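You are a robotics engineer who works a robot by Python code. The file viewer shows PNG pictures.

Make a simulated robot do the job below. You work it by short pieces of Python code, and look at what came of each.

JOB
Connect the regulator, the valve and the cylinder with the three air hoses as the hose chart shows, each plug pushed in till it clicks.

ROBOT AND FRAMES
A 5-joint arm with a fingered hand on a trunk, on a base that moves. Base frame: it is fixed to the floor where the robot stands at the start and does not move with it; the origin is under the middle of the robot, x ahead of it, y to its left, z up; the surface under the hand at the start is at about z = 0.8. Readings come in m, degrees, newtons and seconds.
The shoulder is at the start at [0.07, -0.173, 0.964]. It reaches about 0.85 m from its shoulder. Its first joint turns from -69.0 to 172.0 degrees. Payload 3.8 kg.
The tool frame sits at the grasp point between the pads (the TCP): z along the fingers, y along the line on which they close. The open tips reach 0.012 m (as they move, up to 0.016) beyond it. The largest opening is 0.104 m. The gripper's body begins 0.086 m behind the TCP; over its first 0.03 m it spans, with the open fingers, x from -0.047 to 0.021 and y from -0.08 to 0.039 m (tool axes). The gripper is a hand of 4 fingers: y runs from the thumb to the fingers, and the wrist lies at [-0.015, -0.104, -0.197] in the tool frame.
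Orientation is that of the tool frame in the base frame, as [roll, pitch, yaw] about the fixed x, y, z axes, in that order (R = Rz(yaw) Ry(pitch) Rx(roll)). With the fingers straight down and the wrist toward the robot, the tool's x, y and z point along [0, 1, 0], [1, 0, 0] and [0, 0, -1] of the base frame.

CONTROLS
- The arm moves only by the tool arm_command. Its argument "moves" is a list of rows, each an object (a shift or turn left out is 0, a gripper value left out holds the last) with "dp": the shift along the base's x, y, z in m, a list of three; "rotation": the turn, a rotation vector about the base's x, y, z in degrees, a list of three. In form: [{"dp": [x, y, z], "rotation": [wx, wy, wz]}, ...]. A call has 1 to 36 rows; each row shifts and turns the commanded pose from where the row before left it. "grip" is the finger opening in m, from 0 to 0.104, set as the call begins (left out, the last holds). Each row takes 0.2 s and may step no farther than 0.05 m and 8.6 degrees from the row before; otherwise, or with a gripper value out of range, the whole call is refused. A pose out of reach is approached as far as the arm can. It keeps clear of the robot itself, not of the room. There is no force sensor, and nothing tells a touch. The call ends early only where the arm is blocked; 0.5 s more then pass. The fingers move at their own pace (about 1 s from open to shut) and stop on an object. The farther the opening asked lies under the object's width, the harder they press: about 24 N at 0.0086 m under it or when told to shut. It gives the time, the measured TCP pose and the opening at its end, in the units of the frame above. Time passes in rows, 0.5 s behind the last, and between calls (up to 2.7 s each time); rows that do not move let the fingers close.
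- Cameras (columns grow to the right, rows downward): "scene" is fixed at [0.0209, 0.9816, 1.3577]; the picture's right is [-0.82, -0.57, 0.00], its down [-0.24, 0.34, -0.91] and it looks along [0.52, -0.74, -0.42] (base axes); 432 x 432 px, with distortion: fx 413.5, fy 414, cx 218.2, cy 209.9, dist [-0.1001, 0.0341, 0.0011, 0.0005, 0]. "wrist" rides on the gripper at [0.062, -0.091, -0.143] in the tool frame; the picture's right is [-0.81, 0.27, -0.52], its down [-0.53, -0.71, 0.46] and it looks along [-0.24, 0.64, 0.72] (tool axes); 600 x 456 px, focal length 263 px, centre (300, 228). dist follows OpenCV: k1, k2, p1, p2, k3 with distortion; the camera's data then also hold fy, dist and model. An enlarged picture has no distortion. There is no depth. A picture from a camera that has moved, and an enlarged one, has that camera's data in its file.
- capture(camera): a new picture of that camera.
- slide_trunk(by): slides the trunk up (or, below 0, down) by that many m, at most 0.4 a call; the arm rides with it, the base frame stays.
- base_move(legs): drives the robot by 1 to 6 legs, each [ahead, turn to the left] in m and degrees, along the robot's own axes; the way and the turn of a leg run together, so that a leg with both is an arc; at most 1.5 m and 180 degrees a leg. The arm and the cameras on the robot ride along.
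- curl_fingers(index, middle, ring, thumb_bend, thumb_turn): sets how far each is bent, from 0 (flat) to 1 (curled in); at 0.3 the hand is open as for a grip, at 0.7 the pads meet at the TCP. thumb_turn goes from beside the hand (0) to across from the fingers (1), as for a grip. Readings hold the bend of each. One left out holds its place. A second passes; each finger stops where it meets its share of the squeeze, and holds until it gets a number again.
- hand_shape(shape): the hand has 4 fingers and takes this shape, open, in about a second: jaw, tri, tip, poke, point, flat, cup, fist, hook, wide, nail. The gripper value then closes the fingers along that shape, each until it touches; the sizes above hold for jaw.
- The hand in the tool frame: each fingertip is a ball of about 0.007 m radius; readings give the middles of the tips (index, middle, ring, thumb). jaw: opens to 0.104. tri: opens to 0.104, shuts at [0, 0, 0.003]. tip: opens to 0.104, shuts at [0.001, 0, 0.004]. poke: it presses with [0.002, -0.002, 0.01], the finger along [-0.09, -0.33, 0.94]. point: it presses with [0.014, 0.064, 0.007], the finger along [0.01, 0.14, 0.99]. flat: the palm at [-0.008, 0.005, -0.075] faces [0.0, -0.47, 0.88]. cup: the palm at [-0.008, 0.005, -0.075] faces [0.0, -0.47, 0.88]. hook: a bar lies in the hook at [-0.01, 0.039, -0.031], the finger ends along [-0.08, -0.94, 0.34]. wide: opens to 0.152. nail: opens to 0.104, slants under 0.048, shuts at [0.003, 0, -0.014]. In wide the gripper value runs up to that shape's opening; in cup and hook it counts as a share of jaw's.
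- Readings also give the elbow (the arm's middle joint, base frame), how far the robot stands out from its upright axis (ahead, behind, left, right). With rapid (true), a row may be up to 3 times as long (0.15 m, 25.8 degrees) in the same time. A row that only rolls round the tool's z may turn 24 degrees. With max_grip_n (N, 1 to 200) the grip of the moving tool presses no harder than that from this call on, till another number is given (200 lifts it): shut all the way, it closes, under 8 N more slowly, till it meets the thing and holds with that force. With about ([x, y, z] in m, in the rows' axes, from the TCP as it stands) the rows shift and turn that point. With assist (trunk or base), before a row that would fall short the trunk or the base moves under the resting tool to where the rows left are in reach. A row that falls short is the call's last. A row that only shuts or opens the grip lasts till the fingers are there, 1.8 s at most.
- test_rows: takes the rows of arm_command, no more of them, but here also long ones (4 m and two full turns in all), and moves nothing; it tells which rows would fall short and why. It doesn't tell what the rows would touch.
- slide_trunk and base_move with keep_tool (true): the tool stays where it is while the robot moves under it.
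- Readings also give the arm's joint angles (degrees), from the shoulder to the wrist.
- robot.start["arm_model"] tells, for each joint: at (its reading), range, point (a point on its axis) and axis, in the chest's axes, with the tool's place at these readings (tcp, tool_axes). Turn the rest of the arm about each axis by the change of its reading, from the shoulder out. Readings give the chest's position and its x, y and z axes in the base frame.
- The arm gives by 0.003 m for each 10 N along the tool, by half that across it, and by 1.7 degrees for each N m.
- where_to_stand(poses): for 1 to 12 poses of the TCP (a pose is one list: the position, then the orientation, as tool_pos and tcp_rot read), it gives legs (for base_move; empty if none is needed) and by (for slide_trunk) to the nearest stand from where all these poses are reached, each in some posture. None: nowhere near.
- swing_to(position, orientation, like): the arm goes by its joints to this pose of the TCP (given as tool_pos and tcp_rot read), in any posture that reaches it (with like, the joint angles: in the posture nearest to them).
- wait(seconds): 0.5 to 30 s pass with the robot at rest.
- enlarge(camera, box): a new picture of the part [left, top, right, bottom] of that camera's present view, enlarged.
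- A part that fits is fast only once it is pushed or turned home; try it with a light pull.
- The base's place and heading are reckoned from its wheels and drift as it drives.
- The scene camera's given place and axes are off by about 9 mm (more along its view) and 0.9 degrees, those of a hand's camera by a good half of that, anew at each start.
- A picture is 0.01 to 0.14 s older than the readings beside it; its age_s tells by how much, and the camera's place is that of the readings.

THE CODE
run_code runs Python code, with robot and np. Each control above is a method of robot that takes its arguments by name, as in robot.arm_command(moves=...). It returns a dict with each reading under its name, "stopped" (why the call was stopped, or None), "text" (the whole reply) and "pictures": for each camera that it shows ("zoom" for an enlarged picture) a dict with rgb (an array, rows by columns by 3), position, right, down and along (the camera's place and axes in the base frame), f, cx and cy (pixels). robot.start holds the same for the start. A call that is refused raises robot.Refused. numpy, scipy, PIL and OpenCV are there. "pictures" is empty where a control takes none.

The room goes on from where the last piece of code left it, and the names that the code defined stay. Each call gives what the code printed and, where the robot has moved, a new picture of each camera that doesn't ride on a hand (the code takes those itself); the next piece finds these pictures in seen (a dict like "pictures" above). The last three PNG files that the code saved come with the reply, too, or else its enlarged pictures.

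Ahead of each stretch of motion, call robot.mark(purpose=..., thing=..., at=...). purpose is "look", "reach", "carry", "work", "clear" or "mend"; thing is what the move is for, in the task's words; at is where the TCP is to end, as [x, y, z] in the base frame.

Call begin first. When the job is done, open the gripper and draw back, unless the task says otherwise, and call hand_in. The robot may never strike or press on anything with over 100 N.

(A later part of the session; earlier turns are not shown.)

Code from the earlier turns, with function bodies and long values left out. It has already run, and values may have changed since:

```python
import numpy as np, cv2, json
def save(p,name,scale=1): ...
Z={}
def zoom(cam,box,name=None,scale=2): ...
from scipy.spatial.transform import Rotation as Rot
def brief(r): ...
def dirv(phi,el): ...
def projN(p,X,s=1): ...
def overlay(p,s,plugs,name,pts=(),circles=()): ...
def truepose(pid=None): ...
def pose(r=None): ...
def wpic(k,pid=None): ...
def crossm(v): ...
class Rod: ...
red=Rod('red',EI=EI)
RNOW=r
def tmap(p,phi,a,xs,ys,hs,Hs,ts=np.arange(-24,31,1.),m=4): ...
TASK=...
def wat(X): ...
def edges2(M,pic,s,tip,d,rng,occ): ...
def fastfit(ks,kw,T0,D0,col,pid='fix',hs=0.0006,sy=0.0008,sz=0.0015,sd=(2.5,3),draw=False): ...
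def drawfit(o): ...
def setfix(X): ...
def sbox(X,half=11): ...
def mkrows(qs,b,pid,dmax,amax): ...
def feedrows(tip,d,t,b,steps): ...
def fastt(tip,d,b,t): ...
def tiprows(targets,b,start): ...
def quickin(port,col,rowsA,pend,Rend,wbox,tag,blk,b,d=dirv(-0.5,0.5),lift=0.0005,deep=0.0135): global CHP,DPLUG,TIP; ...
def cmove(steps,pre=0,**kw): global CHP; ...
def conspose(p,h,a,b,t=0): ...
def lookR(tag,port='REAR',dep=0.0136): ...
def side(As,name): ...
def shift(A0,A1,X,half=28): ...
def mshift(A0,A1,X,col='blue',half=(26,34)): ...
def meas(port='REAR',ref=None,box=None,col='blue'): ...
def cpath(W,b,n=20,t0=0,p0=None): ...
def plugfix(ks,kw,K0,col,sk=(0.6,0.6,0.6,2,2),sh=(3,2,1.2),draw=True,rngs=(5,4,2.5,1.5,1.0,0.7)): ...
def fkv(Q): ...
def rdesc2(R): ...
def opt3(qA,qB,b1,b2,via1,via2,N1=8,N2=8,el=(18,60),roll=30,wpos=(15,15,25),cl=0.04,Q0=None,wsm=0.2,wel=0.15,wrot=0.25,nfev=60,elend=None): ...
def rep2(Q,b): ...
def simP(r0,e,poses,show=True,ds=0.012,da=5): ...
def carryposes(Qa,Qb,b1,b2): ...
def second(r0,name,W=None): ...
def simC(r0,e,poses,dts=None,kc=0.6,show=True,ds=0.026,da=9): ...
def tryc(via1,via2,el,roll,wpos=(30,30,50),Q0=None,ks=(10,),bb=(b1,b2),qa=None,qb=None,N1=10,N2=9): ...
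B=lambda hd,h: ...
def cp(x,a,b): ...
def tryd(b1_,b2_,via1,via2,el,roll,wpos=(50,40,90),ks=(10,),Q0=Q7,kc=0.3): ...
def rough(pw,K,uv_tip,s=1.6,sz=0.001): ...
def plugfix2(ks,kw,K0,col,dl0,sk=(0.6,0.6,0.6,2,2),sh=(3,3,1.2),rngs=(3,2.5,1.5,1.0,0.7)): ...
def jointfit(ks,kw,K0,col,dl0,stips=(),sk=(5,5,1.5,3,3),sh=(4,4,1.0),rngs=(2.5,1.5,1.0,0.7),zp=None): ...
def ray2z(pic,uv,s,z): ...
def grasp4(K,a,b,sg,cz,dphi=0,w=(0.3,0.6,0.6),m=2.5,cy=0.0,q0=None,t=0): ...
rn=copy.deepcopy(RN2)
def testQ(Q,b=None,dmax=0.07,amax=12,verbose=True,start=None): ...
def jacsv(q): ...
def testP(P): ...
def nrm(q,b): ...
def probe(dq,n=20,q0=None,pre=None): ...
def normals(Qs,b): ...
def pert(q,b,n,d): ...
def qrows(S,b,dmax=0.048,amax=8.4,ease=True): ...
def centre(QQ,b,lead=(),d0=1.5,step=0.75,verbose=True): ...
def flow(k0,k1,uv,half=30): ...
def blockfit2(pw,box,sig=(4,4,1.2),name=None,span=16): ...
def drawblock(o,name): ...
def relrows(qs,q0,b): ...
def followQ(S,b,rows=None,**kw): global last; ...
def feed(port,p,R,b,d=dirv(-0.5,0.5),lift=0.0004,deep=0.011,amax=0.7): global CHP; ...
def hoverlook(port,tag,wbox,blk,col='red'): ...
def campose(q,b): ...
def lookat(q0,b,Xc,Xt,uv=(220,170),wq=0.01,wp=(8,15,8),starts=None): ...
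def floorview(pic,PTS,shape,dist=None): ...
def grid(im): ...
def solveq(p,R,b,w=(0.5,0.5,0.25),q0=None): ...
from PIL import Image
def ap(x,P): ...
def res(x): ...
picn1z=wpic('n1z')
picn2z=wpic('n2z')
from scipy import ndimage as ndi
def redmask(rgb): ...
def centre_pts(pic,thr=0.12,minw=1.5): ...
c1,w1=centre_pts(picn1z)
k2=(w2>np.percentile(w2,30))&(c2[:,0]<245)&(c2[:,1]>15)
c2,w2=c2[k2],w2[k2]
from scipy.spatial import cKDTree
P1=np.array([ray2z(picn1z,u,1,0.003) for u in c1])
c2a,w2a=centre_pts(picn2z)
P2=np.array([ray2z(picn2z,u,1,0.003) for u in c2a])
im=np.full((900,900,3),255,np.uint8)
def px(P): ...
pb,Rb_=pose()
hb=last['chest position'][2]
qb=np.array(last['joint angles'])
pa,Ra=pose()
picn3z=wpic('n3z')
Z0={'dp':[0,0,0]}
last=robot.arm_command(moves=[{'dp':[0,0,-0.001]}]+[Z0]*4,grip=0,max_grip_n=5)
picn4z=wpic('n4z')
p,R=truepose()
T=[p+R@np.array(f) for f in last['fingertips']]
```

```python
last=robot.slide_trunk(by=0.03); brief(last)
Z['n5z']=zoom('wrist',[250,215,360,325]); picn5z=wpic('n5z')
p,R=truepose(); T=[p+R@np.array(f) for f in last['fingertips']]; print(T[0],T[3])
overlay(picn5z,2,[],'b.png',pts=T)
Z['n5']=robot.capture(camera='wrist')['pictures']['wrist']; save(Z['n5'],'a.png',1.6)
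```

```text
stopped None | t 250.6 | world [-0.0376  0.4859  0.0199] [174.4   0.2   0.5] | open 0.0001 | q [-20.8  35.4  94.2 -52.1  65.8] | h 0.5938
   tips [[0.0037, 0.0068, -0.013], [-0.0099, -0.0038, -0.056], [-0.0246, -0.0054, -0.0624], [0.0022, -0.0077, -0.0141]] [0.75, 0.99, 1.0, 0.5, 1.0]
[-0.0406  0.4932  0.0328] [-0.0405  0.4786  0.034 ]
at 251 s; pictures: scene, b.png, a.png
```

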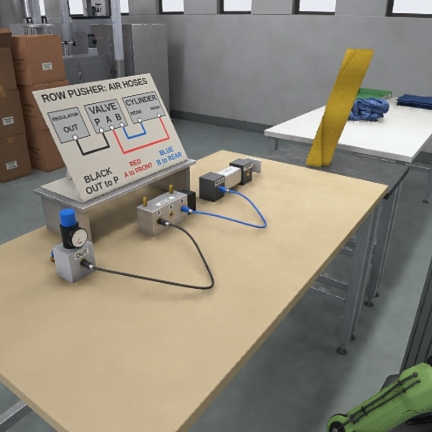

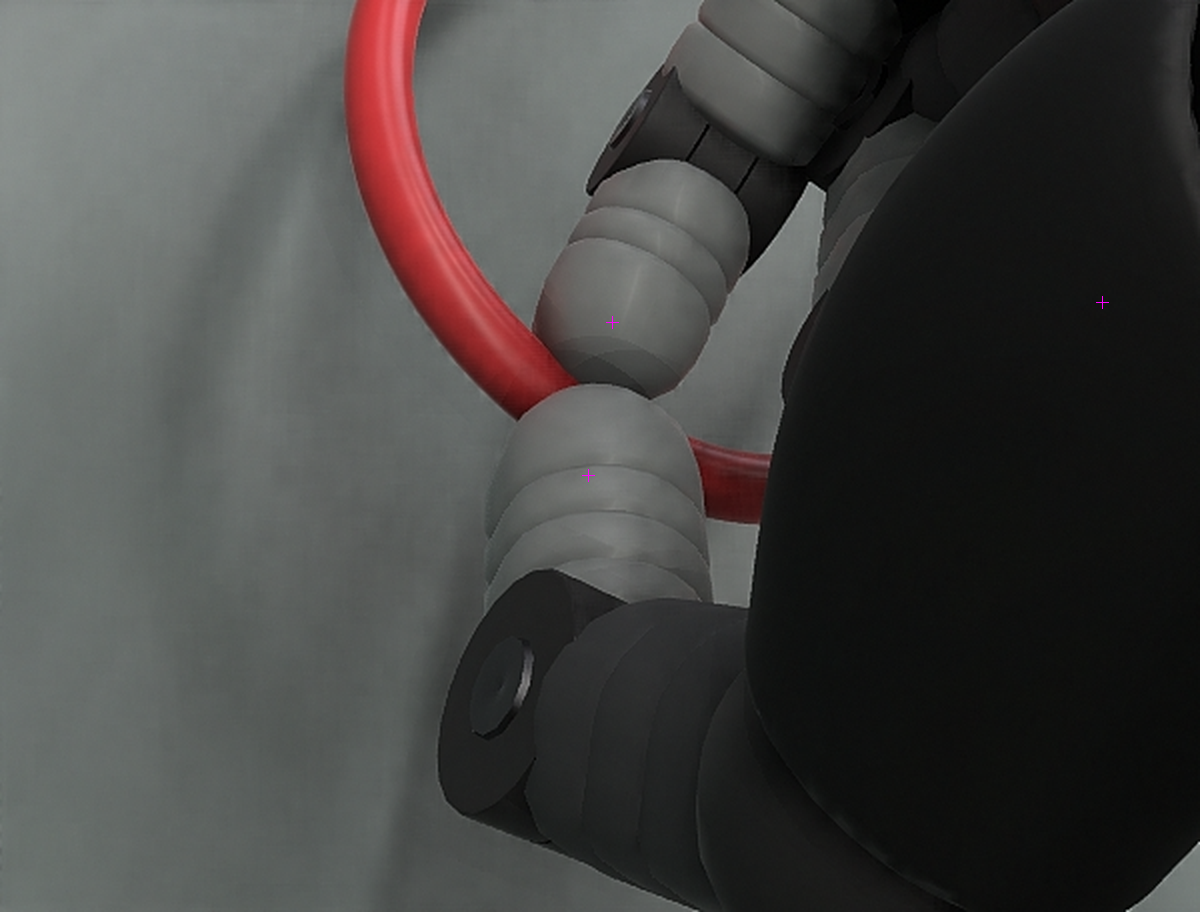

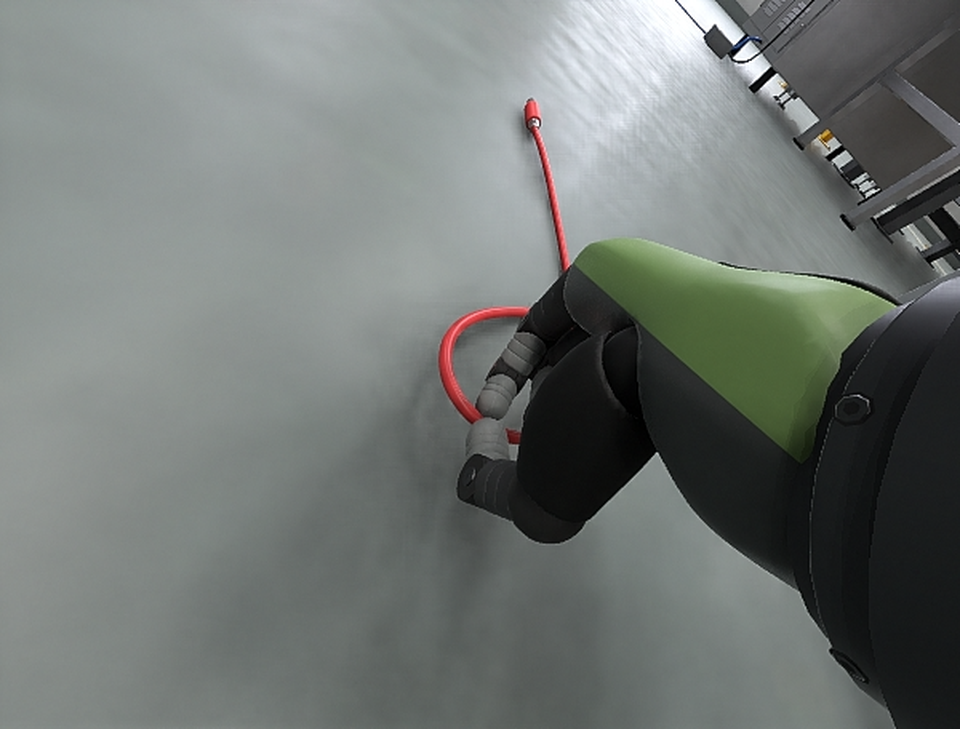

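```python
box=[275,235,345,305]
Z['c0']=zoom('wrist',box)
last=robot.wait(seconds=4); brief(last)
Z['c1']=zoom('wrist',box)
def redc(rgb):
    m=np.clip((redmask(rgb)-0.05)/0.12,0,1); return m
m0,m1=redc(Z['c0']['rgb']),redc(Z['c1']['rgb'])
im=np.stack([m0,m1,m1],-1); 
out=np.hstack([Z['c0']['rgb'],Z['c1']['rgb'],(im*255).astype(np.uint8)])
Image.fromarray(out).save('a.png')
print(cv2.phaseCorrelate(m0,m1), Z['c0']['f'])
```

```text
stopped None | t 254.6 | world [-0.0376  0.486   0.0201] [174.4   0.2   0.4] | open 0.0001 | q [-20.8  35.4  94.2 -52.1  65.8] | h 0.5938
   tips [[0.0037, 0.0068, -0.013], [-0.0086, -0.0028, -0.057], [-0.0249, -0.0052, -0.0638], [0.0022, -0.0077, -0.0141]] [0.75, 0.99, 1.0, 0.5, 1.0]
((-0.09781366002448522, 0.49616993621967254), 0.993222999519167) 1714.1
at 255 s; pictures: scene, a.png
```

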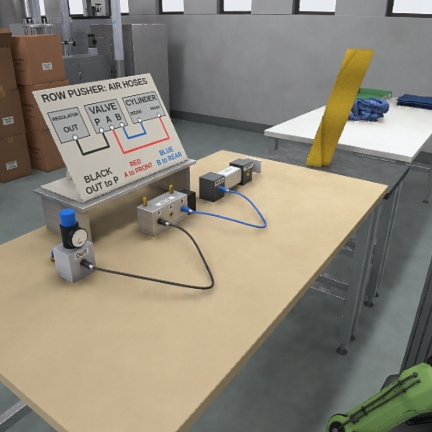

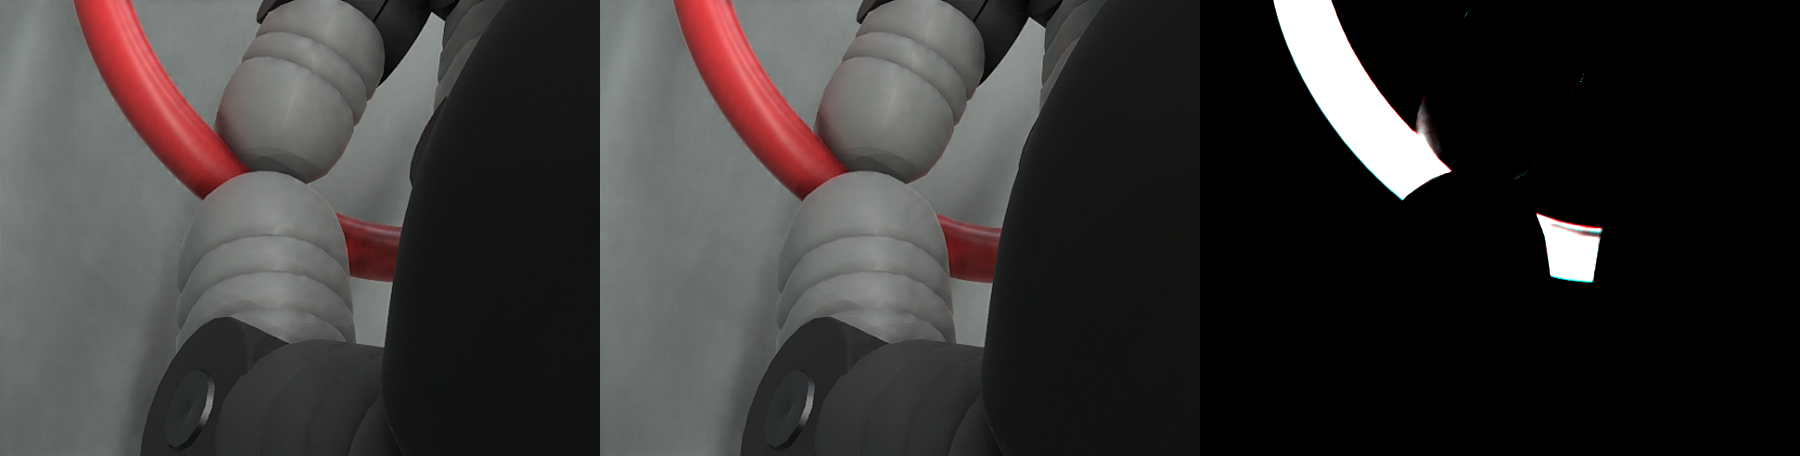

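```python
prev=m1
for i,sec in enumerate([4,6]):
    last=robot.wait(seconds=sec)
    Z['c%d'%(i+2)]=zoom('wrist',box); m=redc(Z['c%d'%(i+2)]['rgb'])
    print(last['time_s'],last['opening'],last['fingertips'][0],last['fingertips'][3],cv2.phaseCorrelate(prev,m)); prev=m
im=np.stack([m0,m,m],-1)
Image.fromarray(np.hstack([Z['c0']['rgb'],Z['c3']['rgb'],(im*255).astype(np.uint8)])).save('a.png')
```

```text
258.6 0.0001 [0.0037, 0.0068, -0.013] [0.0022, -0.0077, -0.0141] ((0.0001100843811627783, -0.014907952213036424), 1.0072895906554966)
264.6 0.0001 [0.0037, 0.0068, -0.013] [0.0022, -0.0077, -0.0141] ((-0.08547309555552829, 0.01216636741730781), 1.0084144960835175)
at 265 s; pictures: scene, a.png
```

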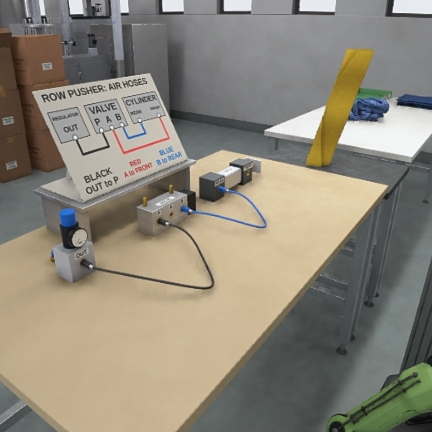

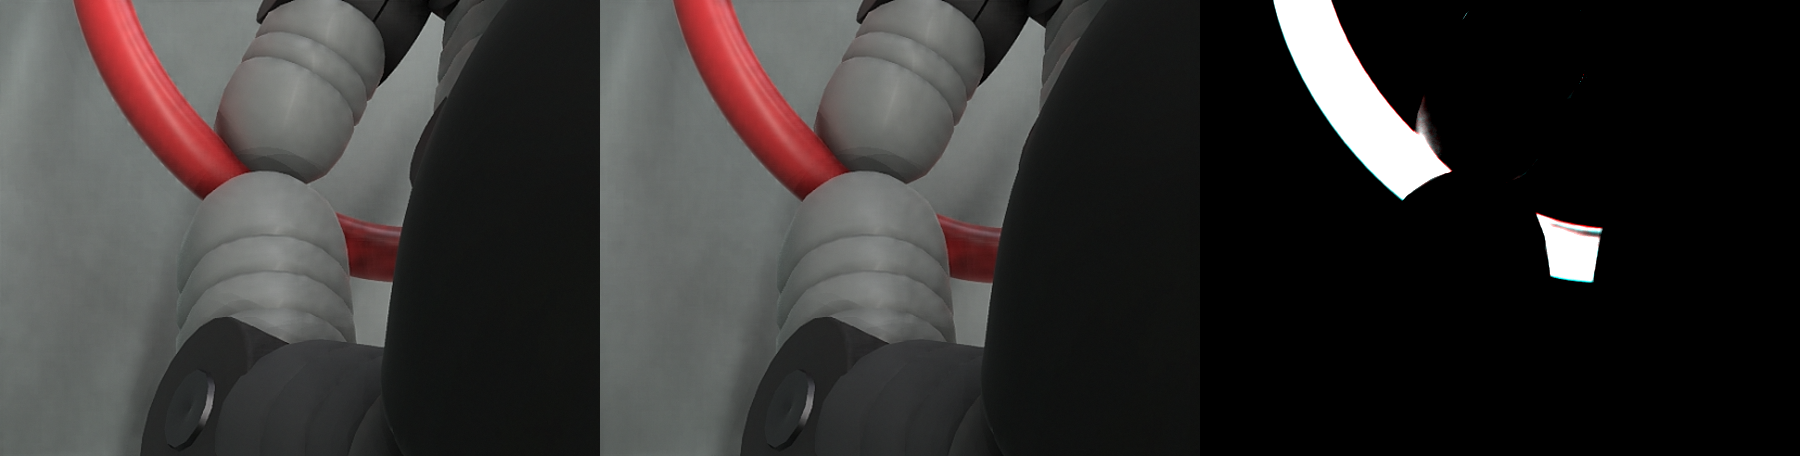

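```python
TASK.update({'L0':((0.66,-0.19,1.21),57,0),'L1':((0.44,-0.04,1.08),57,0),'L2':((0.345,0.03,0.80),57,0),
 'M0':((0.66,-0.19,1.21),237,0),'M1':((0.44,-0.04,1.08),237,0),'M2':((0.345,0.03,0.80),237,0),
 'p1':((0.62,-0.195,0.812),-33,1),'p2':((0.655,-0.135,0.812),-33,1),'F':((0.70,-0.2157,0.845),0,2),'A':((0.70,0.2035,0.845),0,2)})
def detail2(x,y,hd,keys,Hs=np.arange(0.94,1.49,0.03)):
    print('stand',x,y,hd); print('     '+' '.join('%3d'%round(h*100) for h in Hs))
    for k in keys:
        T=tmap(*TASK[k],[x],[y],[hd],Hs,ts=np.arange(-80,81,1.))[0,0,0]; print('%-4s '%k+' '.join('  .' if np.isnan(t) else '%3d'%t for t in T))
for st in [(0.01,0.035,45),(0.0,0.1,45),(-0.02,0.2,40),(-0.03,0.3,20),(0.0,0.2,25),(0.0,0.0,65)]:
    detail2(*st,['L0','L1','L2','M0','M1','M2','p1','p2','F','A'])
```

```text
stand 0.01 0.035 45
      94  97 100 103 106 109 112 115 118 121 124 127 130 133 136 139 142 145 148
L0     .   .   .   .   .   .   .   .   .   .   .   .   .   .   .   .   .   .   .
L1     .   .   .   .   .   .   .   .   .   .   .   .   .   .   .   .   .   .   .
L2     .   .   .   .   .   .   .   .   .   .   .  22  23  24  24  25  26  27  27
M0     .   .   .   .   .   .   .   .   .   .   .   .   .   .   .   .   .   .   .
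M1   -47   .   .   .   .   .   .   .   .   .   .   . -55 -50 -45   .   .   .   .
M2     . -78   . -58 -51 -45 -38   .   .   .   .  42  42  42  42  41  41  41  41
p1     .   .   .   .   .   .   .   .   .   .   .   .   . -13   .   .   .   .   .
p2     .   .   .   .   .   .   .   .   .   .   .   .  -8  -5   .   .   .   .   .
F      .   .   .   .   .   .   .   .   .   . -16 -14 -12  -9  -7  -3   .   .   .
A     77  74  71  68  64  60  57   .   .   .  24  24  25  26   .   .   .   .   .
stand 0.0 0.1 45
      94  97 100 103 106 109 112 115 118 121 124 127 130 133 136 139 142 145 148
L0   -57 -49   .   .   .   .   .   .   .   .   .   .   .   .   .   .   .   .   .
L1     .   .   .   .   .   .   .   .   .   .   .   .   .   .   .   .   .   .   .
L2     .   .   .   .   .   .   .   .   .   .   .  15  16  18  19  20  21  22  23
M0     .   .   .   .   .   .   .   .   .   .   .   .   .   .   .   .   .   .   .
M1     .   .   .   .   .   .   .   .   .   .   .   .   .   .   .   .   .   .  70
M2     .   .   .   . -61   .   .   .   .   .   .  50  49  48  48  47  47  46  45
p1     .   .   .   .   .   .   .   .   .   .   . -19 -16   .   .   .   .   .   .
p2     .   .   .   .   .   .   .   .   .   .   . -10  -7   .   .   .   .   .   .
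F      .   .   .   .   .   .   .   . -24 -22 -20 -17 -14 -11  -7   .   .   .   .
A      .   .   .  80  75  69  64  59   .   .  19  19  20  21  22   .   .   .   .
stand -0.02 0.2 40
      94  97 100 103 106 109 112 115 118 121 124 127 130 133 136 139 142 145 148
L0   -52 -44 -36 -28 -20   .   .   .   .   .   .   .   .   .   .   .   .   .   .
L1     .   .   .   .   .   .   .   .   .   .   .   .   .   .   .   .   .   .   .
L2     .   .   .   .   .   .   .   .   .   .   .   8  10  11  13  14  15  16  17
M0     .   .   .   .   .   .   .   .   .   .   .   .   .   .   .   .   .   .   .
M1     .   .   .   .   .   .   .   .   .   .   .   .   .   .   .   .   .  80  77
M2     .   .   .   .   .   .   .   .   .   .  60  59  57  56  55  54  53  52  52
p1     .   .   .   .   .   .   .   . -16 -14 -10   .   .   .   .   .   .   .   .
p2     .   .   .   .   .   .   .   .  -7  -5  -2   .   .   .   .   .   .   .   .
F      .  17 -23 -24 -24 -24 -22 -20 -18 -15 -12  -7   .   .   .   .   .   .   .
A      .   .   .  78  73  68  63   .   .   .  17  17  18  19  21   .   .   .   .
stand -0.03 0.3 20
      94  97 100 103 106 109 112 115 118 121 124 127 130 133 136 139 142 145 148
L0   -55 -47 -40 -34 -27 -20 -14  -8  -3   2   6  10   .   .   .   .   .   . -33
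L1     .   .   .   .   .   .   .   .   .   .   .   .   .   .   .   .   .   .   .
L2     .   .   .   .   .   .   .   .   .  -2   1   3   4   6   8   9  10  11  12
M0     .   .   .   .   .   .   .   .   .   .   .   .   .   .   .   .   .   .   .
M1     .   .   .   .   .   .   .   .   .   .   .   .   .   .   .   .   .   .  79
M2     .   .   .   .   .   .   .   .   .  67  66  64  62  61  60  59  58  57  56
p1     .   .  25  21  19  18   .   .   .   .   .   .   .   .   .   .   .   .   .
p2    64  31  27  25  23   .   .   .   .   .   .   .   .   .   .   .   .   .   .
F      .   .   .   .   .   .   .   .   .   .   .   .   .   .   .   .   .   .   .
A      .   .   .   .   .   .   .  29  28  28  29  29   .   .   .   .   .   .   .
stand 0.0 0.2 25
      94  97 100 103 106 109 112 115 118 121 124 127 130 133 136 139 142 145 148
L0   -65 -53 -44 -34 -25   .   .   .   .   .   .   .   .   .   .   .   .   .   .
L1     .   .   .   .   .   .   .   .   .   .   .   .   .   .   .   .   .   .  -6
L2     .   .   .   .   .   .   .   .   .   .   .  12  13  15  16  17  18  19  20
M0     .   .   .   .   .   .   .   .   .   .   .   .   .   .   .   .   .   .   .
M1     .   .   .   .   .   .   .   .   .   .   .   .   .   .   .   .   .  73  70
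M2   -59 -57 -55 -52   .   .   .   .   .   .  53  52  51  51  50  49  48  48  47
p1     .   .   .   .   .   .   .  73   .  -1   0   2   4   .   .   .   .   .   .
p2     .   .   .   .   .   .  78  68   .   6   7   8   .   .   .   .   .   .   .
F      .   .  17  10   6   4   3   2   3   4   5   .   .   .   .   .   .   .   .
A      .   .   .   .   .   .   .   .   .  29  29  29  30  30   .   .   .   .   .
stand 0.0 0.0 65
      94  97 100 103 106 109 112 115 118 121 124 127 130 133 136 139 142 145 148
L0     .   .   .   .   .   .   .   .   .   .   .   .   .   .   .   .   .   .   .
L1     .   .   .   .   .   .   .   .   .   .   .   .   .   .   .   .   .   .   .
L2     .   .   .   .   .   .   .   .   .   .   .  13  15  17  18  19  20  21  22
M0     .   .   .   .   .   .   .   .   .   .   .   .   .   .   .   .   .   .   .
M1     .   .   .   .   .   .   .   .   .   .   .   .   .   .   .   .   .   .   .
M2     .   .   .   .   . -68   .   .   .   .   .  52  51  50  49  48  48  47  47
p1     .   .   .   .   .   .   .   .   .   .   .   .   .   .   .   .   .   .   .
p2     .   .   .   .   .   .   .   .   .   .   .   .   .  66   .   .   .   .   .
F      .   .   .   .   .   .   .   .   .   . -40 -36 -33 -28 -23   .   .   .   .
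A      .   .   .   .   .   .   .   .  73   .   9  10  11   .   .   .   .   .   .
at 265 s; pictures: none, as the robot has not moved
```

```python
robot.mark(purpose='mend',thing='red air hose: lift it from the floor and take it back to the table',at=wat([0.35,0.03,0.81]))
last=robot.slide_trunk(by=0.2); brief(last)
Z['c4']=zoom('wrist',box)
Z['n6']=robot.capture(camera='wrist')['pictures']['wrist']; picn6=wpic('n6'); save(Z['n6'],'b.png',1.6)
Image.fromarray(np.hstack([Z['c3']['rgb'],Z['c4']['rgb']])).save('a.png')
```

```text
stopped None | t 267.4 | world [-0.0386  0.4854  0.2201] [174.4   0.2   0.5] | open 0.0001 | q [-20.8  35.4  94.4 -52.2  65.7] | h 0.7937
   tips [[0.0037, 0.0068, -0.013], [-0.0086, -0.0028, -0.057], [-0.0249, -0.0052, -0.0638], [0.0022, -0.0077, -0.0141]] [0.75, 0.99, 1.0, 0.5, 1.0]
at 267 s; pictures: scene, b.png, a.png
```

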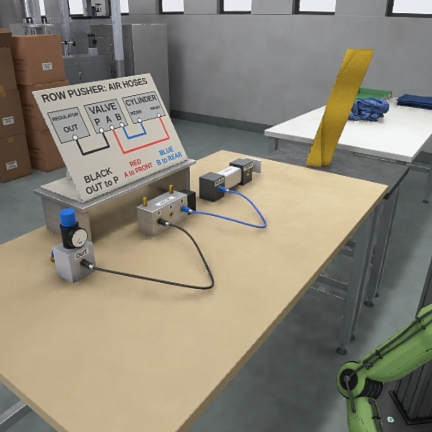

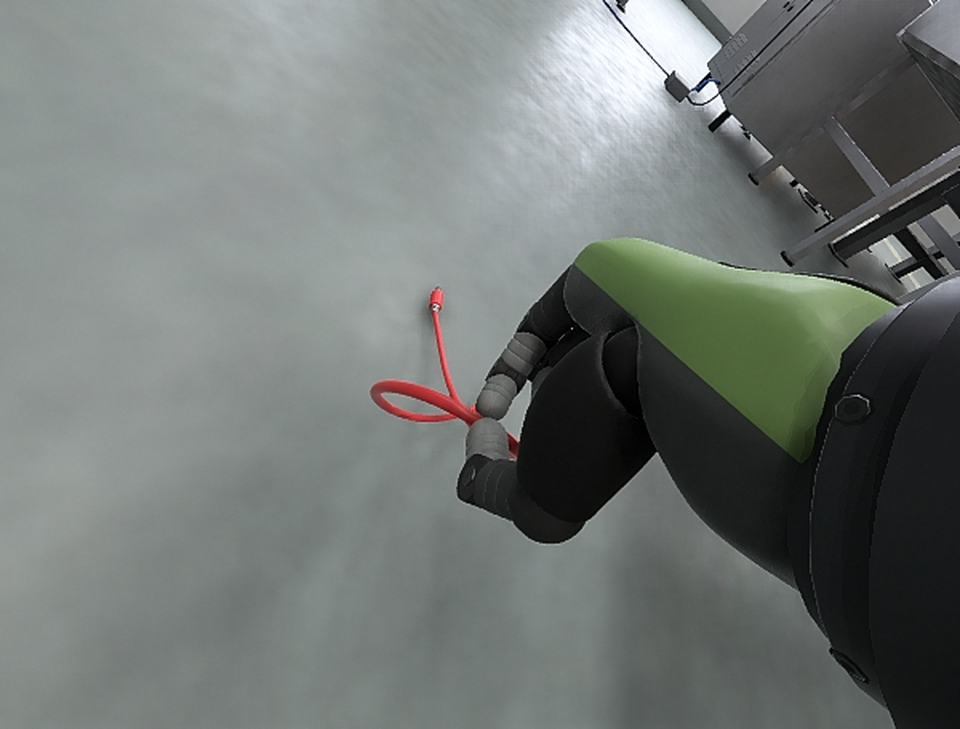

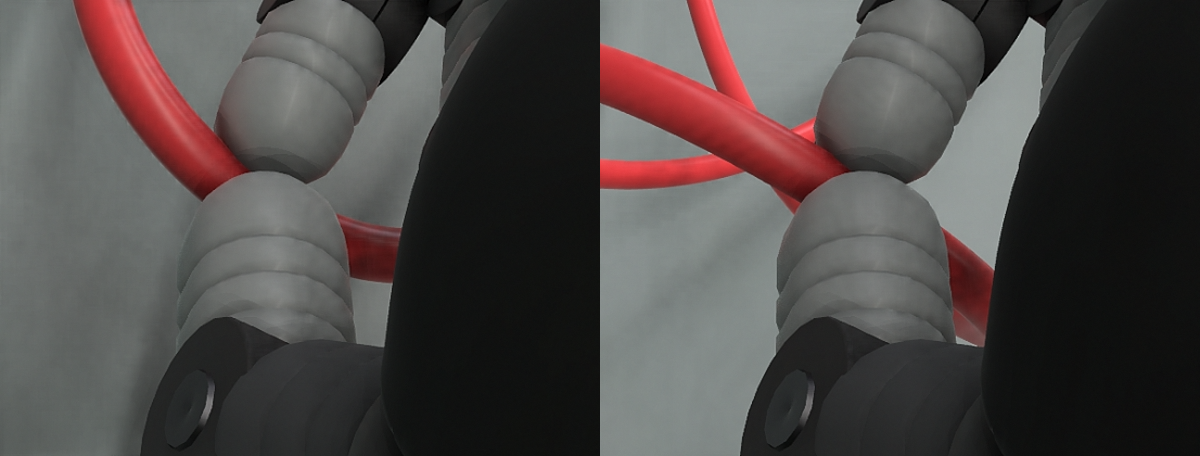

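```python
last=robot.slide_trunk(by=0.35); brief(last)
Z['c5']=zoom('wrist',box)
Z['n7']=robot.capture(camera='wrist')['pictures']['wrist']; picn7=wpic('n7'); save(Z['n7'],'b.png',1.6)
Image.fromarray(np.hstack([Z['c4']['rgb'],Z['c5']['rgb']])).save('a.png')
```

```text
stopped None | t 271.8 | world [-0.0378  0.4857  0.5698] [174.4   0.2   0.4] | open 0.0001 | q [-21.   35.6  94.7 -52.4  66. ] | h 1.1414
   tips [[0.0037, 0.0068, -0.013], [-0.0086, -0.0028, -0.057], [-0.0249, -0.0052, -0.0638], [0.0022, -0.0077, -0.0141]] [0.75, 0.99, 1.0, 0.5, 1.0]
at 272 s; pictures: scene, b.png, a.png
```

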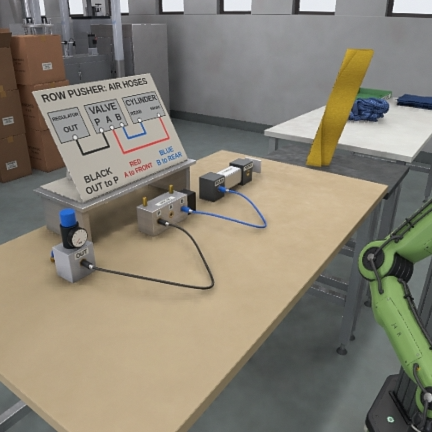

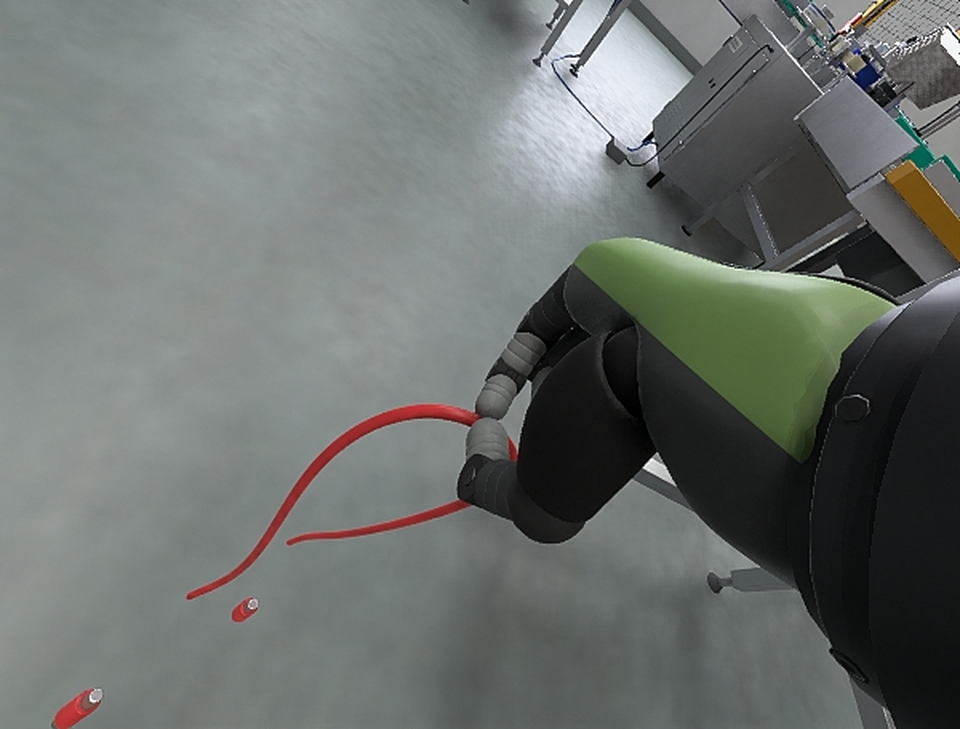

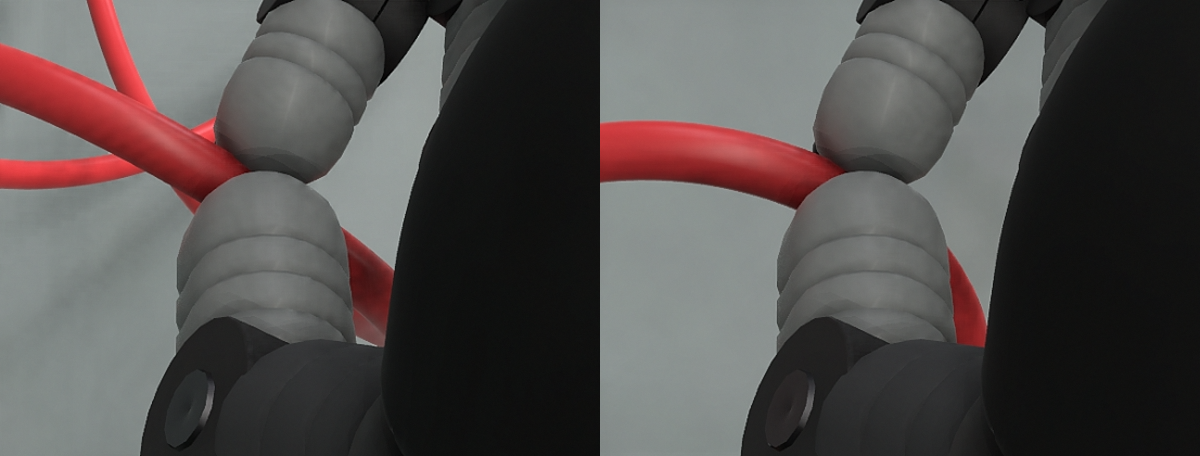

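```python
last=robot.wait(seconds=4)
Z['c6']=zoom('wrist',box); Z['n8']=robot.capture(camera='wrist')['pictures']['wrist']
last=robot.wait(seconds=3)
Z['c7']=zoom('wrist',box); Z['n9']=robot.capture(camera='wrist')['pictures']['wrist']; picn9=wpic('n9')
m0,m1=redc(Z['c6']['rgb']),redc(Z['c7']['rgb'])
Image.fromarray(np.hstack([Z['c6']['rgb'],Z['c7']['rgb'],(np.stack([m0,m1,m1],-1)*255).astype(np.uint8)])).save('a.png')
Image.fromarray(np.hstack([Z['n8']['rgb'],Z['n9']['rgb']])).resize((1800,684),Image.LANCZOS).save('b.png')
brief(last)
```

```text
stopped None | t 282.4 | world [-0.0379  0.4857  0.5704] [174.5   0.1   0.3] | open 0.0001 | q [-21.   35.7  94.8 -52.5  66. ] | h 1.1414
   tips [[0.0037, 0.0068, -0.013], [-0.0086, -0.0028, -0.057], [-0.0249, -0.0052, -0.0638], [0.0022, -0.0077, -0.0141]] [0.75, 0.99, 1.0, 0.5, 1.0]
at 283 s; pictures: scene, a.png, b.png
```

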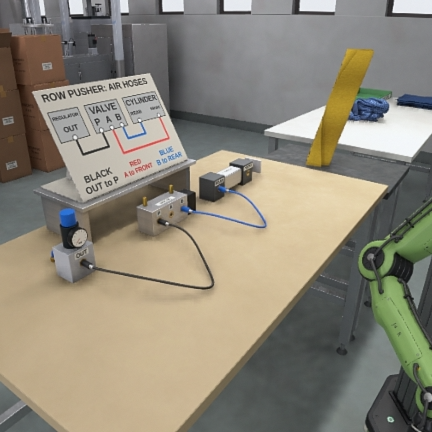

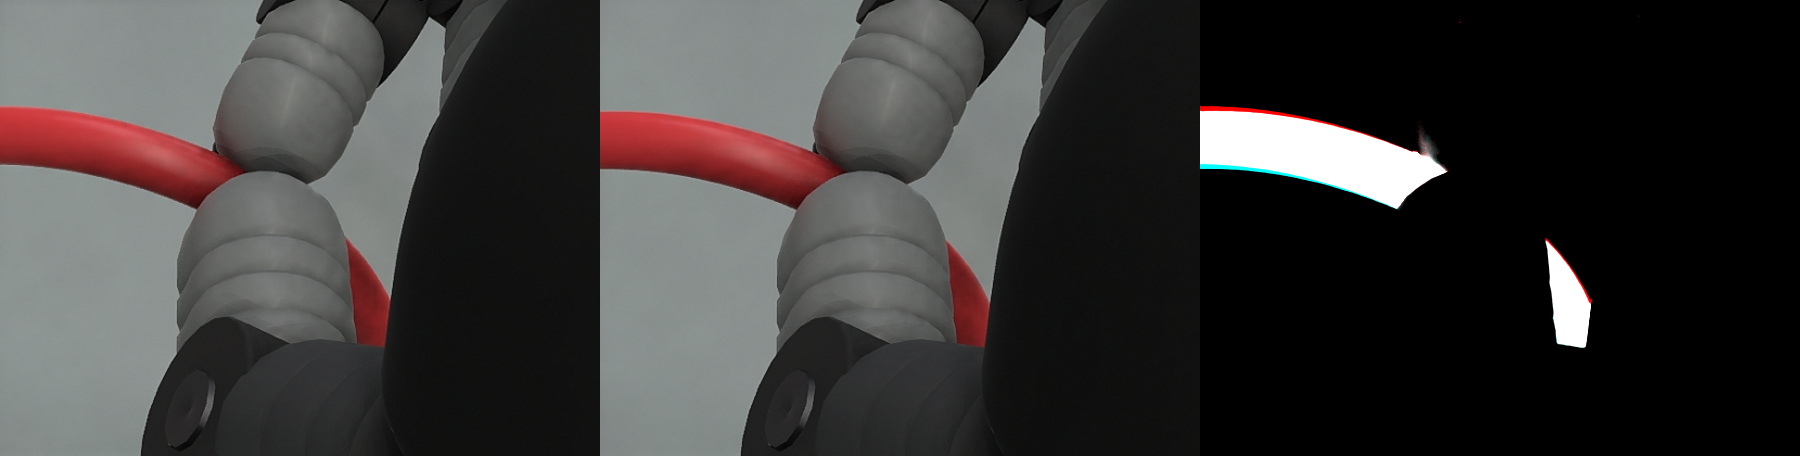

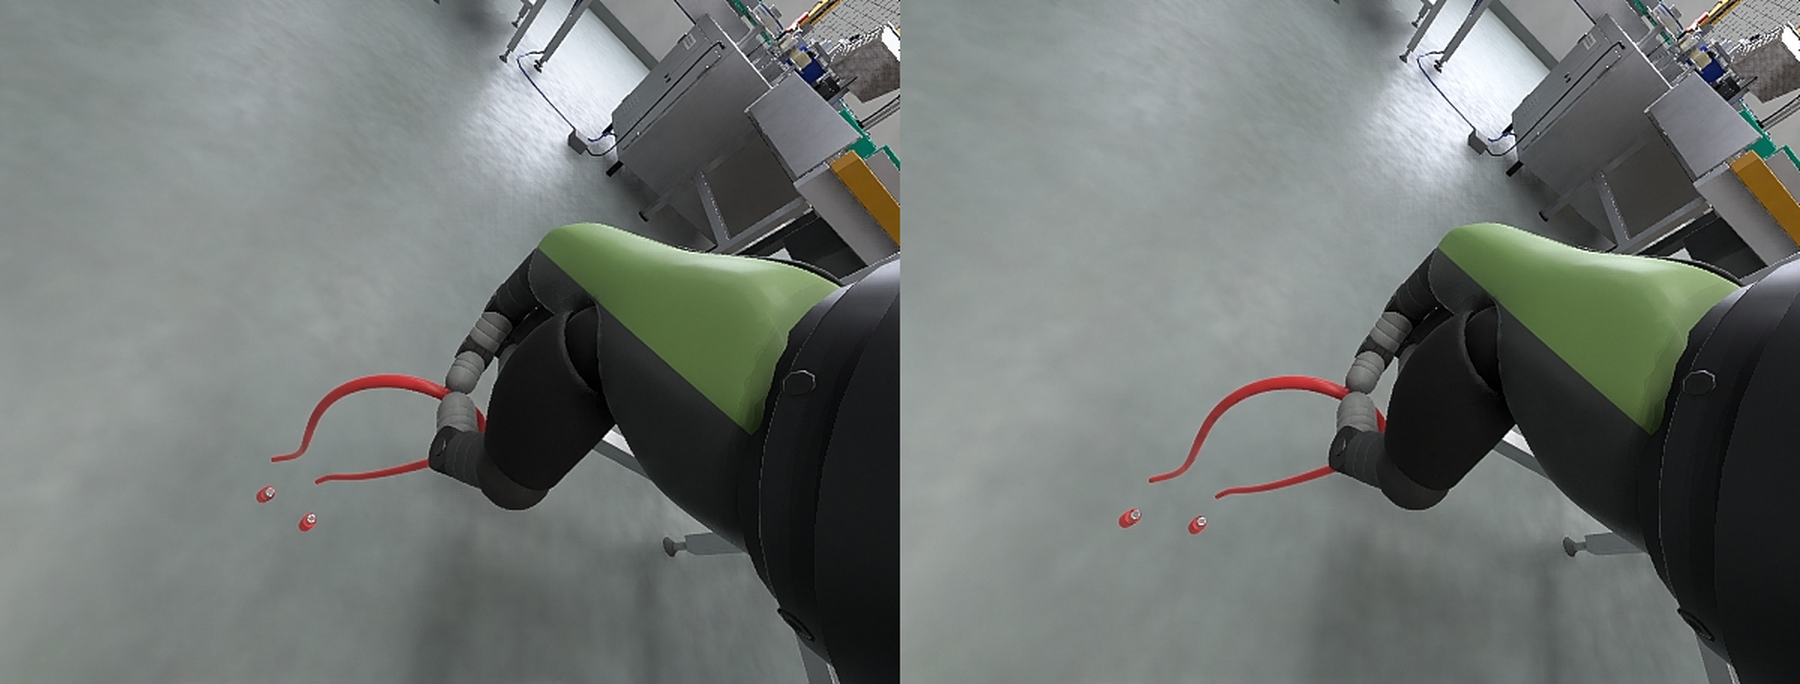

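```python
Z['n10z']=zoom('wrist',[120,240,300,380],'a.png',2)
Z['n10']=robot.capture(camera='wrist')['pictures']['wrist']; picn10=wpic('n10'); save(Z['n10'],'b.png',1.6)
p,R=truepose(); P0_=p+R@np.array([0.003,0,-0.0095])
for dz in (0.2,0.3,0.35,0.4,0.45):
    X=P0_-[0,0,dz]; print(dz,projN(picn10,X,1.6).round(0),((X-picn10['position'])@picn10['along']).round(3))
```

```text
0.2 [[342. 516.]] 0.318
0.3 [[311. 537.]] 0.39
0.35 [[299. 545.]] 0.426
0.4 [[289. 551.]] 0.462
0.45 [[280. 557.]] 0.498
at 286 s; pictures: a.png, b.png
```

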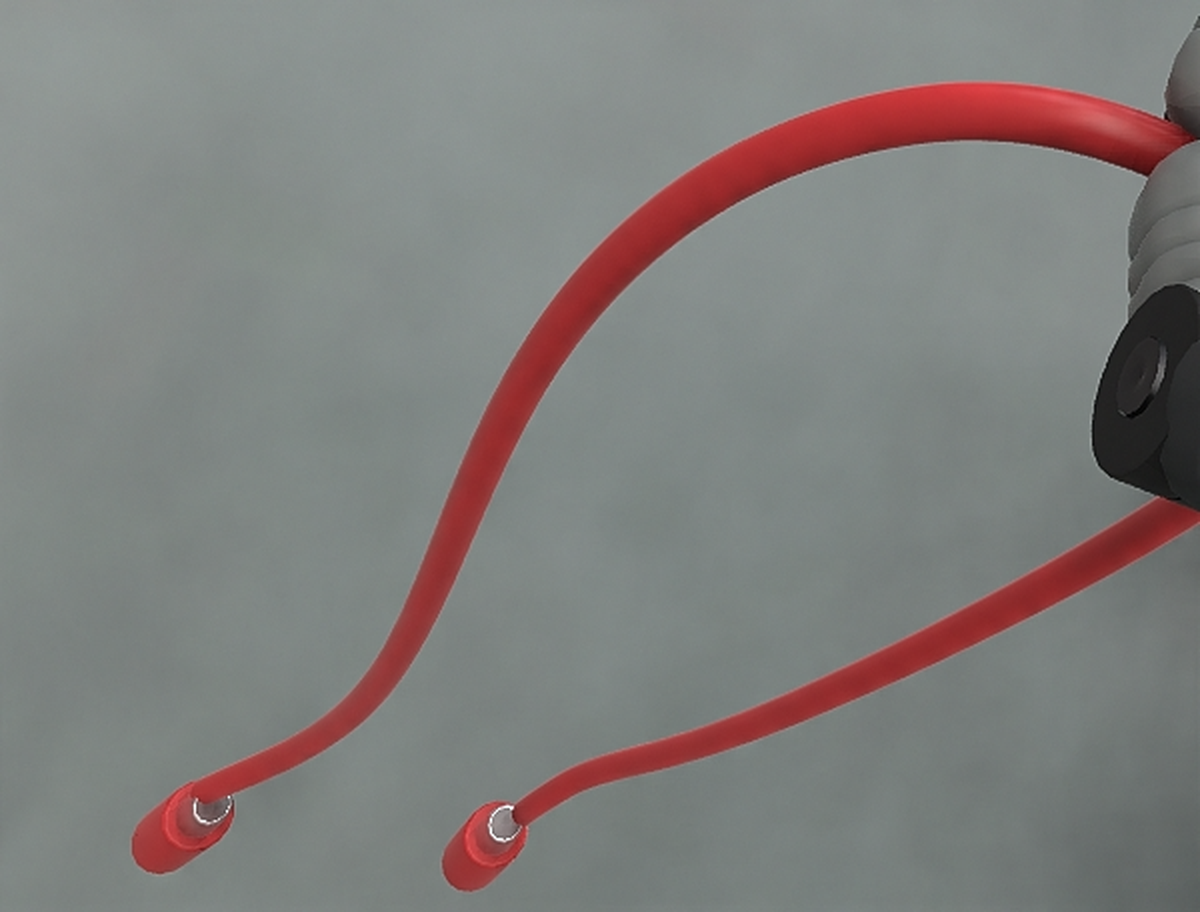

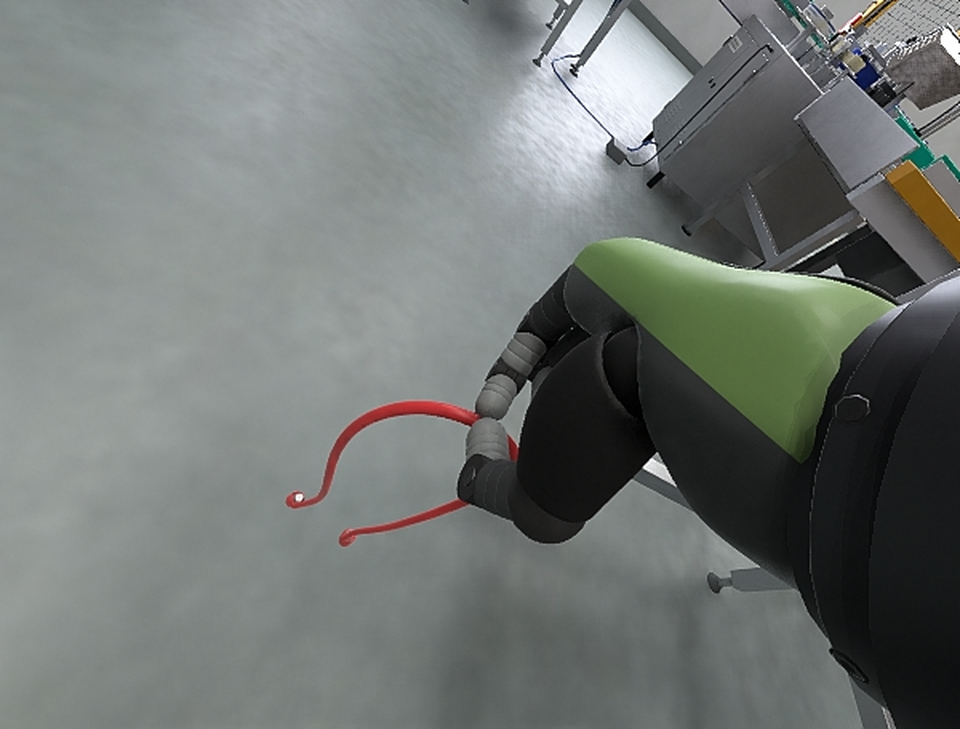

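```python
xs=np.arange(-0.04,0.061,0.02); ys=np.arange(0.0,0.301,0.025); hs=np.arange(10,71,5.); Hs=np.arange(1.10,1.42,0.03)
def tm(p,phi,a): return tmap(p,phi,a,xs,ys,hs,Hs,ts=np.arange(-30,36,1.),m=5)
TMF=tm((0.708,-0.2157,0.845),0,2); TMF0=tm((0.675,-0.2157,0.848),0,2); TMA=tm((0.708,0.2035,0.845),0,2); TMA0=tm((0.675,0.2035,0.85),0,2)
res={}
for th in (-20,-27,-33,-40):
    u=dirv(th,0); n=np.array([-u[1],u[0],0]); M0_=np.array([0.66,-0.18,0.812])
    T1=tm(M0_-0.029*u-0.04*n,th,1); T2=tm(M0_-0.029*u+0.04*n,th,1)
    c1=np.maximum(np.abs(T1)*4,np.maximum(np.abs(TMF),np.abs(TMF0))); c2=np.maximum(np.abs(T2)*4,np.maximum(np.abs(TMA),np.abs(TMA0)))
    c1=np.nan_to_num(c1,nan=99); c2=np.nan_to_num(c2,nan=99)
    print('dir',th)
    for nm,c in (('first',c1),('second',c2)):
        idx=np.dstack(np.unravel_index(np.argsort(c,axis=None)[:4],c.shape))[0]
        print('  ',nm,[(round(xs[i],2),round(ys[j],3),hs[k],round(Hs[l],2),c[i,j,k,l]) for i,j,k,l in idx])
    cc=np.maximum(c1.min(-1),c2.min(-1)); idx=np.dstack(np.unravel_index(np.argsort(cc,axis=None)[:5],cc.shape))[0]
    for i,j,k in idx:
        l1,l2=c1[i,j,k].argmin(),c2[i,j,k].argmin()
        print('   both',round(xs[i],2),round(ys[j],3),hs[k],'h1',round(Hs[l1],2),T1[i,j,k,l1],TMF[i,j,k,l1],'h2',round(Hs[l2],2),T2[i,j,k,l2],TMA[i,j,k,l2])
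```

```text
dir -20
   first [(np.float64(0.06), np.float64(0.175), np.float64(20.0), np.float64(1.28), np.float64(4.0)), (np.float64(0.06), np.float64(0.075), np.float64(30.0), np.float64(1.37), np.float64(4.0)), (np.float64(0.06), np.float64(0.125), np.float64(25.0), np.float64(1.34), np.float64(4.0)), (np.float64(0.04), np.float64(0.05), np.float64(30.0), np.float64(1.31), np.float64(4.0))]
   second [(np.float64(0.02), np.float64(0.25), np.float64(35.0), np.float64(1.34), np.float64(18.0)), (np.float64(0.0), np.float64(0.25), np.float64(35.0), np.float64(1.31), np.float64(18.0)), (np.float64(-0.04), np.float64(0.225), np.float64(40.0), np.float64(1.25), np.float64(18.0)), (np.float64(-0.02), np.float64(0.25), np.float64(35.0), np.float64(1.25), np.float64(19.0))]
   both 0.02 0.25 25.0 h1 1.25 -6.0 5.0 h2 1.28 1.0 26.0
   both 0.06 0.275 20.0 h1 1.28 -5.0 2.0 h2 1.31 3.0 27.0
   both 0.04 0.275 20.0 h1 1.22 -5.0 4.0 h2 1.28 4.0 27.0
   both 0.0 0.175 30.0 h1 1.28 -6.0 4.0 h2 1.25 0.0 27.0
   both 0.02 0.175 30.0 h1 1.31 -6.0 1.0 h2 1.28 -1.0 27.0
dir -27
   first [(np.float64(0.06), np.float64(0.175), np.float64(20.0), np.float64(1.28), np.float64(4.0)), (np.float64(0.06), np.float64(0.225), np.float64(20.0), np.float64(1.31), np.float64(4.0)), (np.float64(0.06), np.float64(0.125), np.float64(25.0), np.float64(1.34), np.float64(4.0)), (np.float64(0.06), np.float64(0.15), np.float64(25.0), np.float64(1.37), np.float64(5.0))]
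   second [(np.float64(0.02), np.float64(0.25), np.float64(35.0), np.float64(1.31), np.float64(17.0)), (np.float64(0.04), np.float64(0.3), np.float64(30.0), np.float64(1.31), np.float64(17.0)), (np.float64(0.0), np.float64(0.25), np.float64(35.0), np.float64(1.28), np.float64(18.0)), (np.float64(0.02), np.float64(0.275), np.float64(30.0), np.float64(1.28), np.float64(19.0))]
   both 0.06 0.3 20.0 h1 1.25 -6.0 0.0 h2 1.31 4.0 25.0
   both 0.02 0.2 30.0 h1 1.31 -6.0 1.0 h2 1.28 -1.0 25.0
   both 0.04 0.3 20.0 h1 1.19 -5.0 4.0 h2 1.28 6.0 26.0
   both 0.02 0.25 25.0 h1 1.25 -5.0 5.0 h2 1.28 4.0 26.0
   both 0.04 0.225 25.0 h1 1.31 -4.0 3.0 h2 1.28 1.0 27.0
dir -33
   first [(np.float64(0.06), np.float64(0.225), np.float64(20.0), np.float64(1.31), np.float64(4.0)), (np.float64(0.02), np.float64(0.15), np.float64(25.0), np.float64(1.28), np.float64(5.0)), (np.float64(0.06), np.float64(0.15), np.float64(25.0), np.float64(1.37), np.float64(5.0)), (np.float64(0.04), np.float64(0.125), np.float64(25.0), np.float64(1.31), np.float64(5.0))]
   second [(np.float64(0.0), np.float64(0.175), np.float64(40.0), np.float64(1.28), np.float64(19.0)), (np.float64(0.06), np.float64(0.25), np.float64(30.0), np.float64(1.31), np.float64(20.0)), (np.float64(0.02), np.float64(0.25), np.float64(30.0), np.float64(1.28), np.float64(21.0)), (np.float64(0.06), np.float64(0.3), np.float64(25.0), np.float64(1.31), np.float64(21.0))]
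   both 0.06 0.2 30.0 h1 1.37 -6.0 -1.0 h2 1.31 -4.0 24.0
   both 0.06 0.275 25.0 h1 1.31 -6.0 -1.0 h2 1.31 1.0 23.0
   both 0.04 0.25 25.0 h1 1.28 -6.0 0.0 h2 1.28 2.0 25.0
   both 0.06 0.3 20.0 h1 1.25 -5.0 0.0 h2 1.31 6.0 25.0
   both 0.02 0.2 30.0 h1 1.31 -5.0 1.0 h2 1.28 0.0 25.0
dir -40
   first [(np.float64(0.06), np.float64(0.225), np.float64(20.0), np.float64(1.31), np.float64(4.0)), (np.float64(0.06), np.float64(0.15), np.float64(25.0), np.float64(1.37), np.float64(5.0)), (np.float64(0.02), np.float64(0.15), np.float64(25.0), np.float64(1.28), np.float64(5.0)), (np.float64(0.06), np.float64(0.25), np.float64(20.0), np.float64(1.31), np.float64(5.0))]
   second [(np.float64(0.04), np.float64(0.175), np.float64(35.0), np.float64(1.31), np.float64(22.0)), (np.float64(0.06), np.float64(0.225), np.float64(30.0), np.float64(1.31), np.float64(22.0)), (np.float64(0.06), np.float64(0.175), np.float64(35.0), np.float64(1.34), np.float64(22.0)), (np.float64(0.06), np.float64(0.15), np.float64(35.0), np.float64(1.34), np.float64(24.0))]
   both 0.04 0.2 30.0 h1 1.34 -5.0 -1.0 h2 1.31 1.0 25.0
   both 0.04 0.25 25.0 h1 1.28 -5.0 0.0 h2 1.28 4.0 25.0
   both 0.0 0.2 30.0 h1 1.25 -5.0 1.0 h2 1.25 6.0 25.0
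   both 0.02 0.2 30.0 h1 1.31 -4.0 1.0 h2 1.28 3.0 25.0
   both 0.06 0.25 25.0 h1 1.31 -6.0 -2.0 h2 1.31 3.0 25.0
at 286 s; pictures: none, as the robot has not moved
```

```python
import copy,time
class RodM(Rod):
    mid=None
    def terms(s,x0,R,Xp,jac):
        o=Rod.terms(s,x0,R,Xp,jac)
        if s.mid is None: return o
        k,c,d=s.mid; X=s.nodes(x0,R); ep=0.5*(X[k]+X[k+1])-c; er=np.cross(d,R[k][:,0]); Ee=0.5*2e4*ep@ep+0.5*0.3*er@er
        if not jac: return o+Ee
        E,g,H=o; J=np.zeros((3,len(g))); J[:,:3]=np.eye(3); S_=-crossm(R[:,:,0]*s.L[:,None])
        for j in range(k): J[:,3+3*j:6+3*j]=S_[j]
        J[:,3+3*k:6+3*k]=0.5*S_[k]; g=g+2e4*J.T@ep; H=H+2e4*J.T@J; sl=slice(3+3*k,6+3*k); g[sl]+=0.3*er; H[sl,sl]+=0.3*(np.eye(3)-np.outer(d,d))
        return E+Ee,g,H
rr=RodM('red',EI=0.009,mu=0.7); X=rr.nodes(); print(X[:,:2].round(3).T, rr.L.sum(), rr.n)
print(red.K[1],red.mu,RNOW.K[1],RNOW.mu,rn.K[1],rn.mu,rn.m[:3])
```

```text
[[0.404 0.447 0.469 0.493 0.519 0.546 0.573 0.601 0.629 0.657 0.685 0.712 0.735 0.75  0.748 0.728 0.701 0.672 0.645 0.617 0.591 0.566 0.541 0.517 0.494 0.472 0.45  0.429 0.386]
 [0.514 0.537 0.554 0.568 0.58  0.589 0.595 0.599 0.6   0.601 0.604 0.613 0.629 0.653 0.68  0.699 0.705 0.705 0.702 0.694 0.684 0.672 0.659 0.644 0.627 0.61  0.592 0.574 0.551]] 0.8274848405047316 28
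[0.224 0.32  0.32 ] 0.6 [0.224 0.32  0.32 ] 0.6 [0.224 0.32  0.32 ] 0.6 [0.105  0.2591 0.0281]
at 286 s; pictures: none, as the robot has not moved
```

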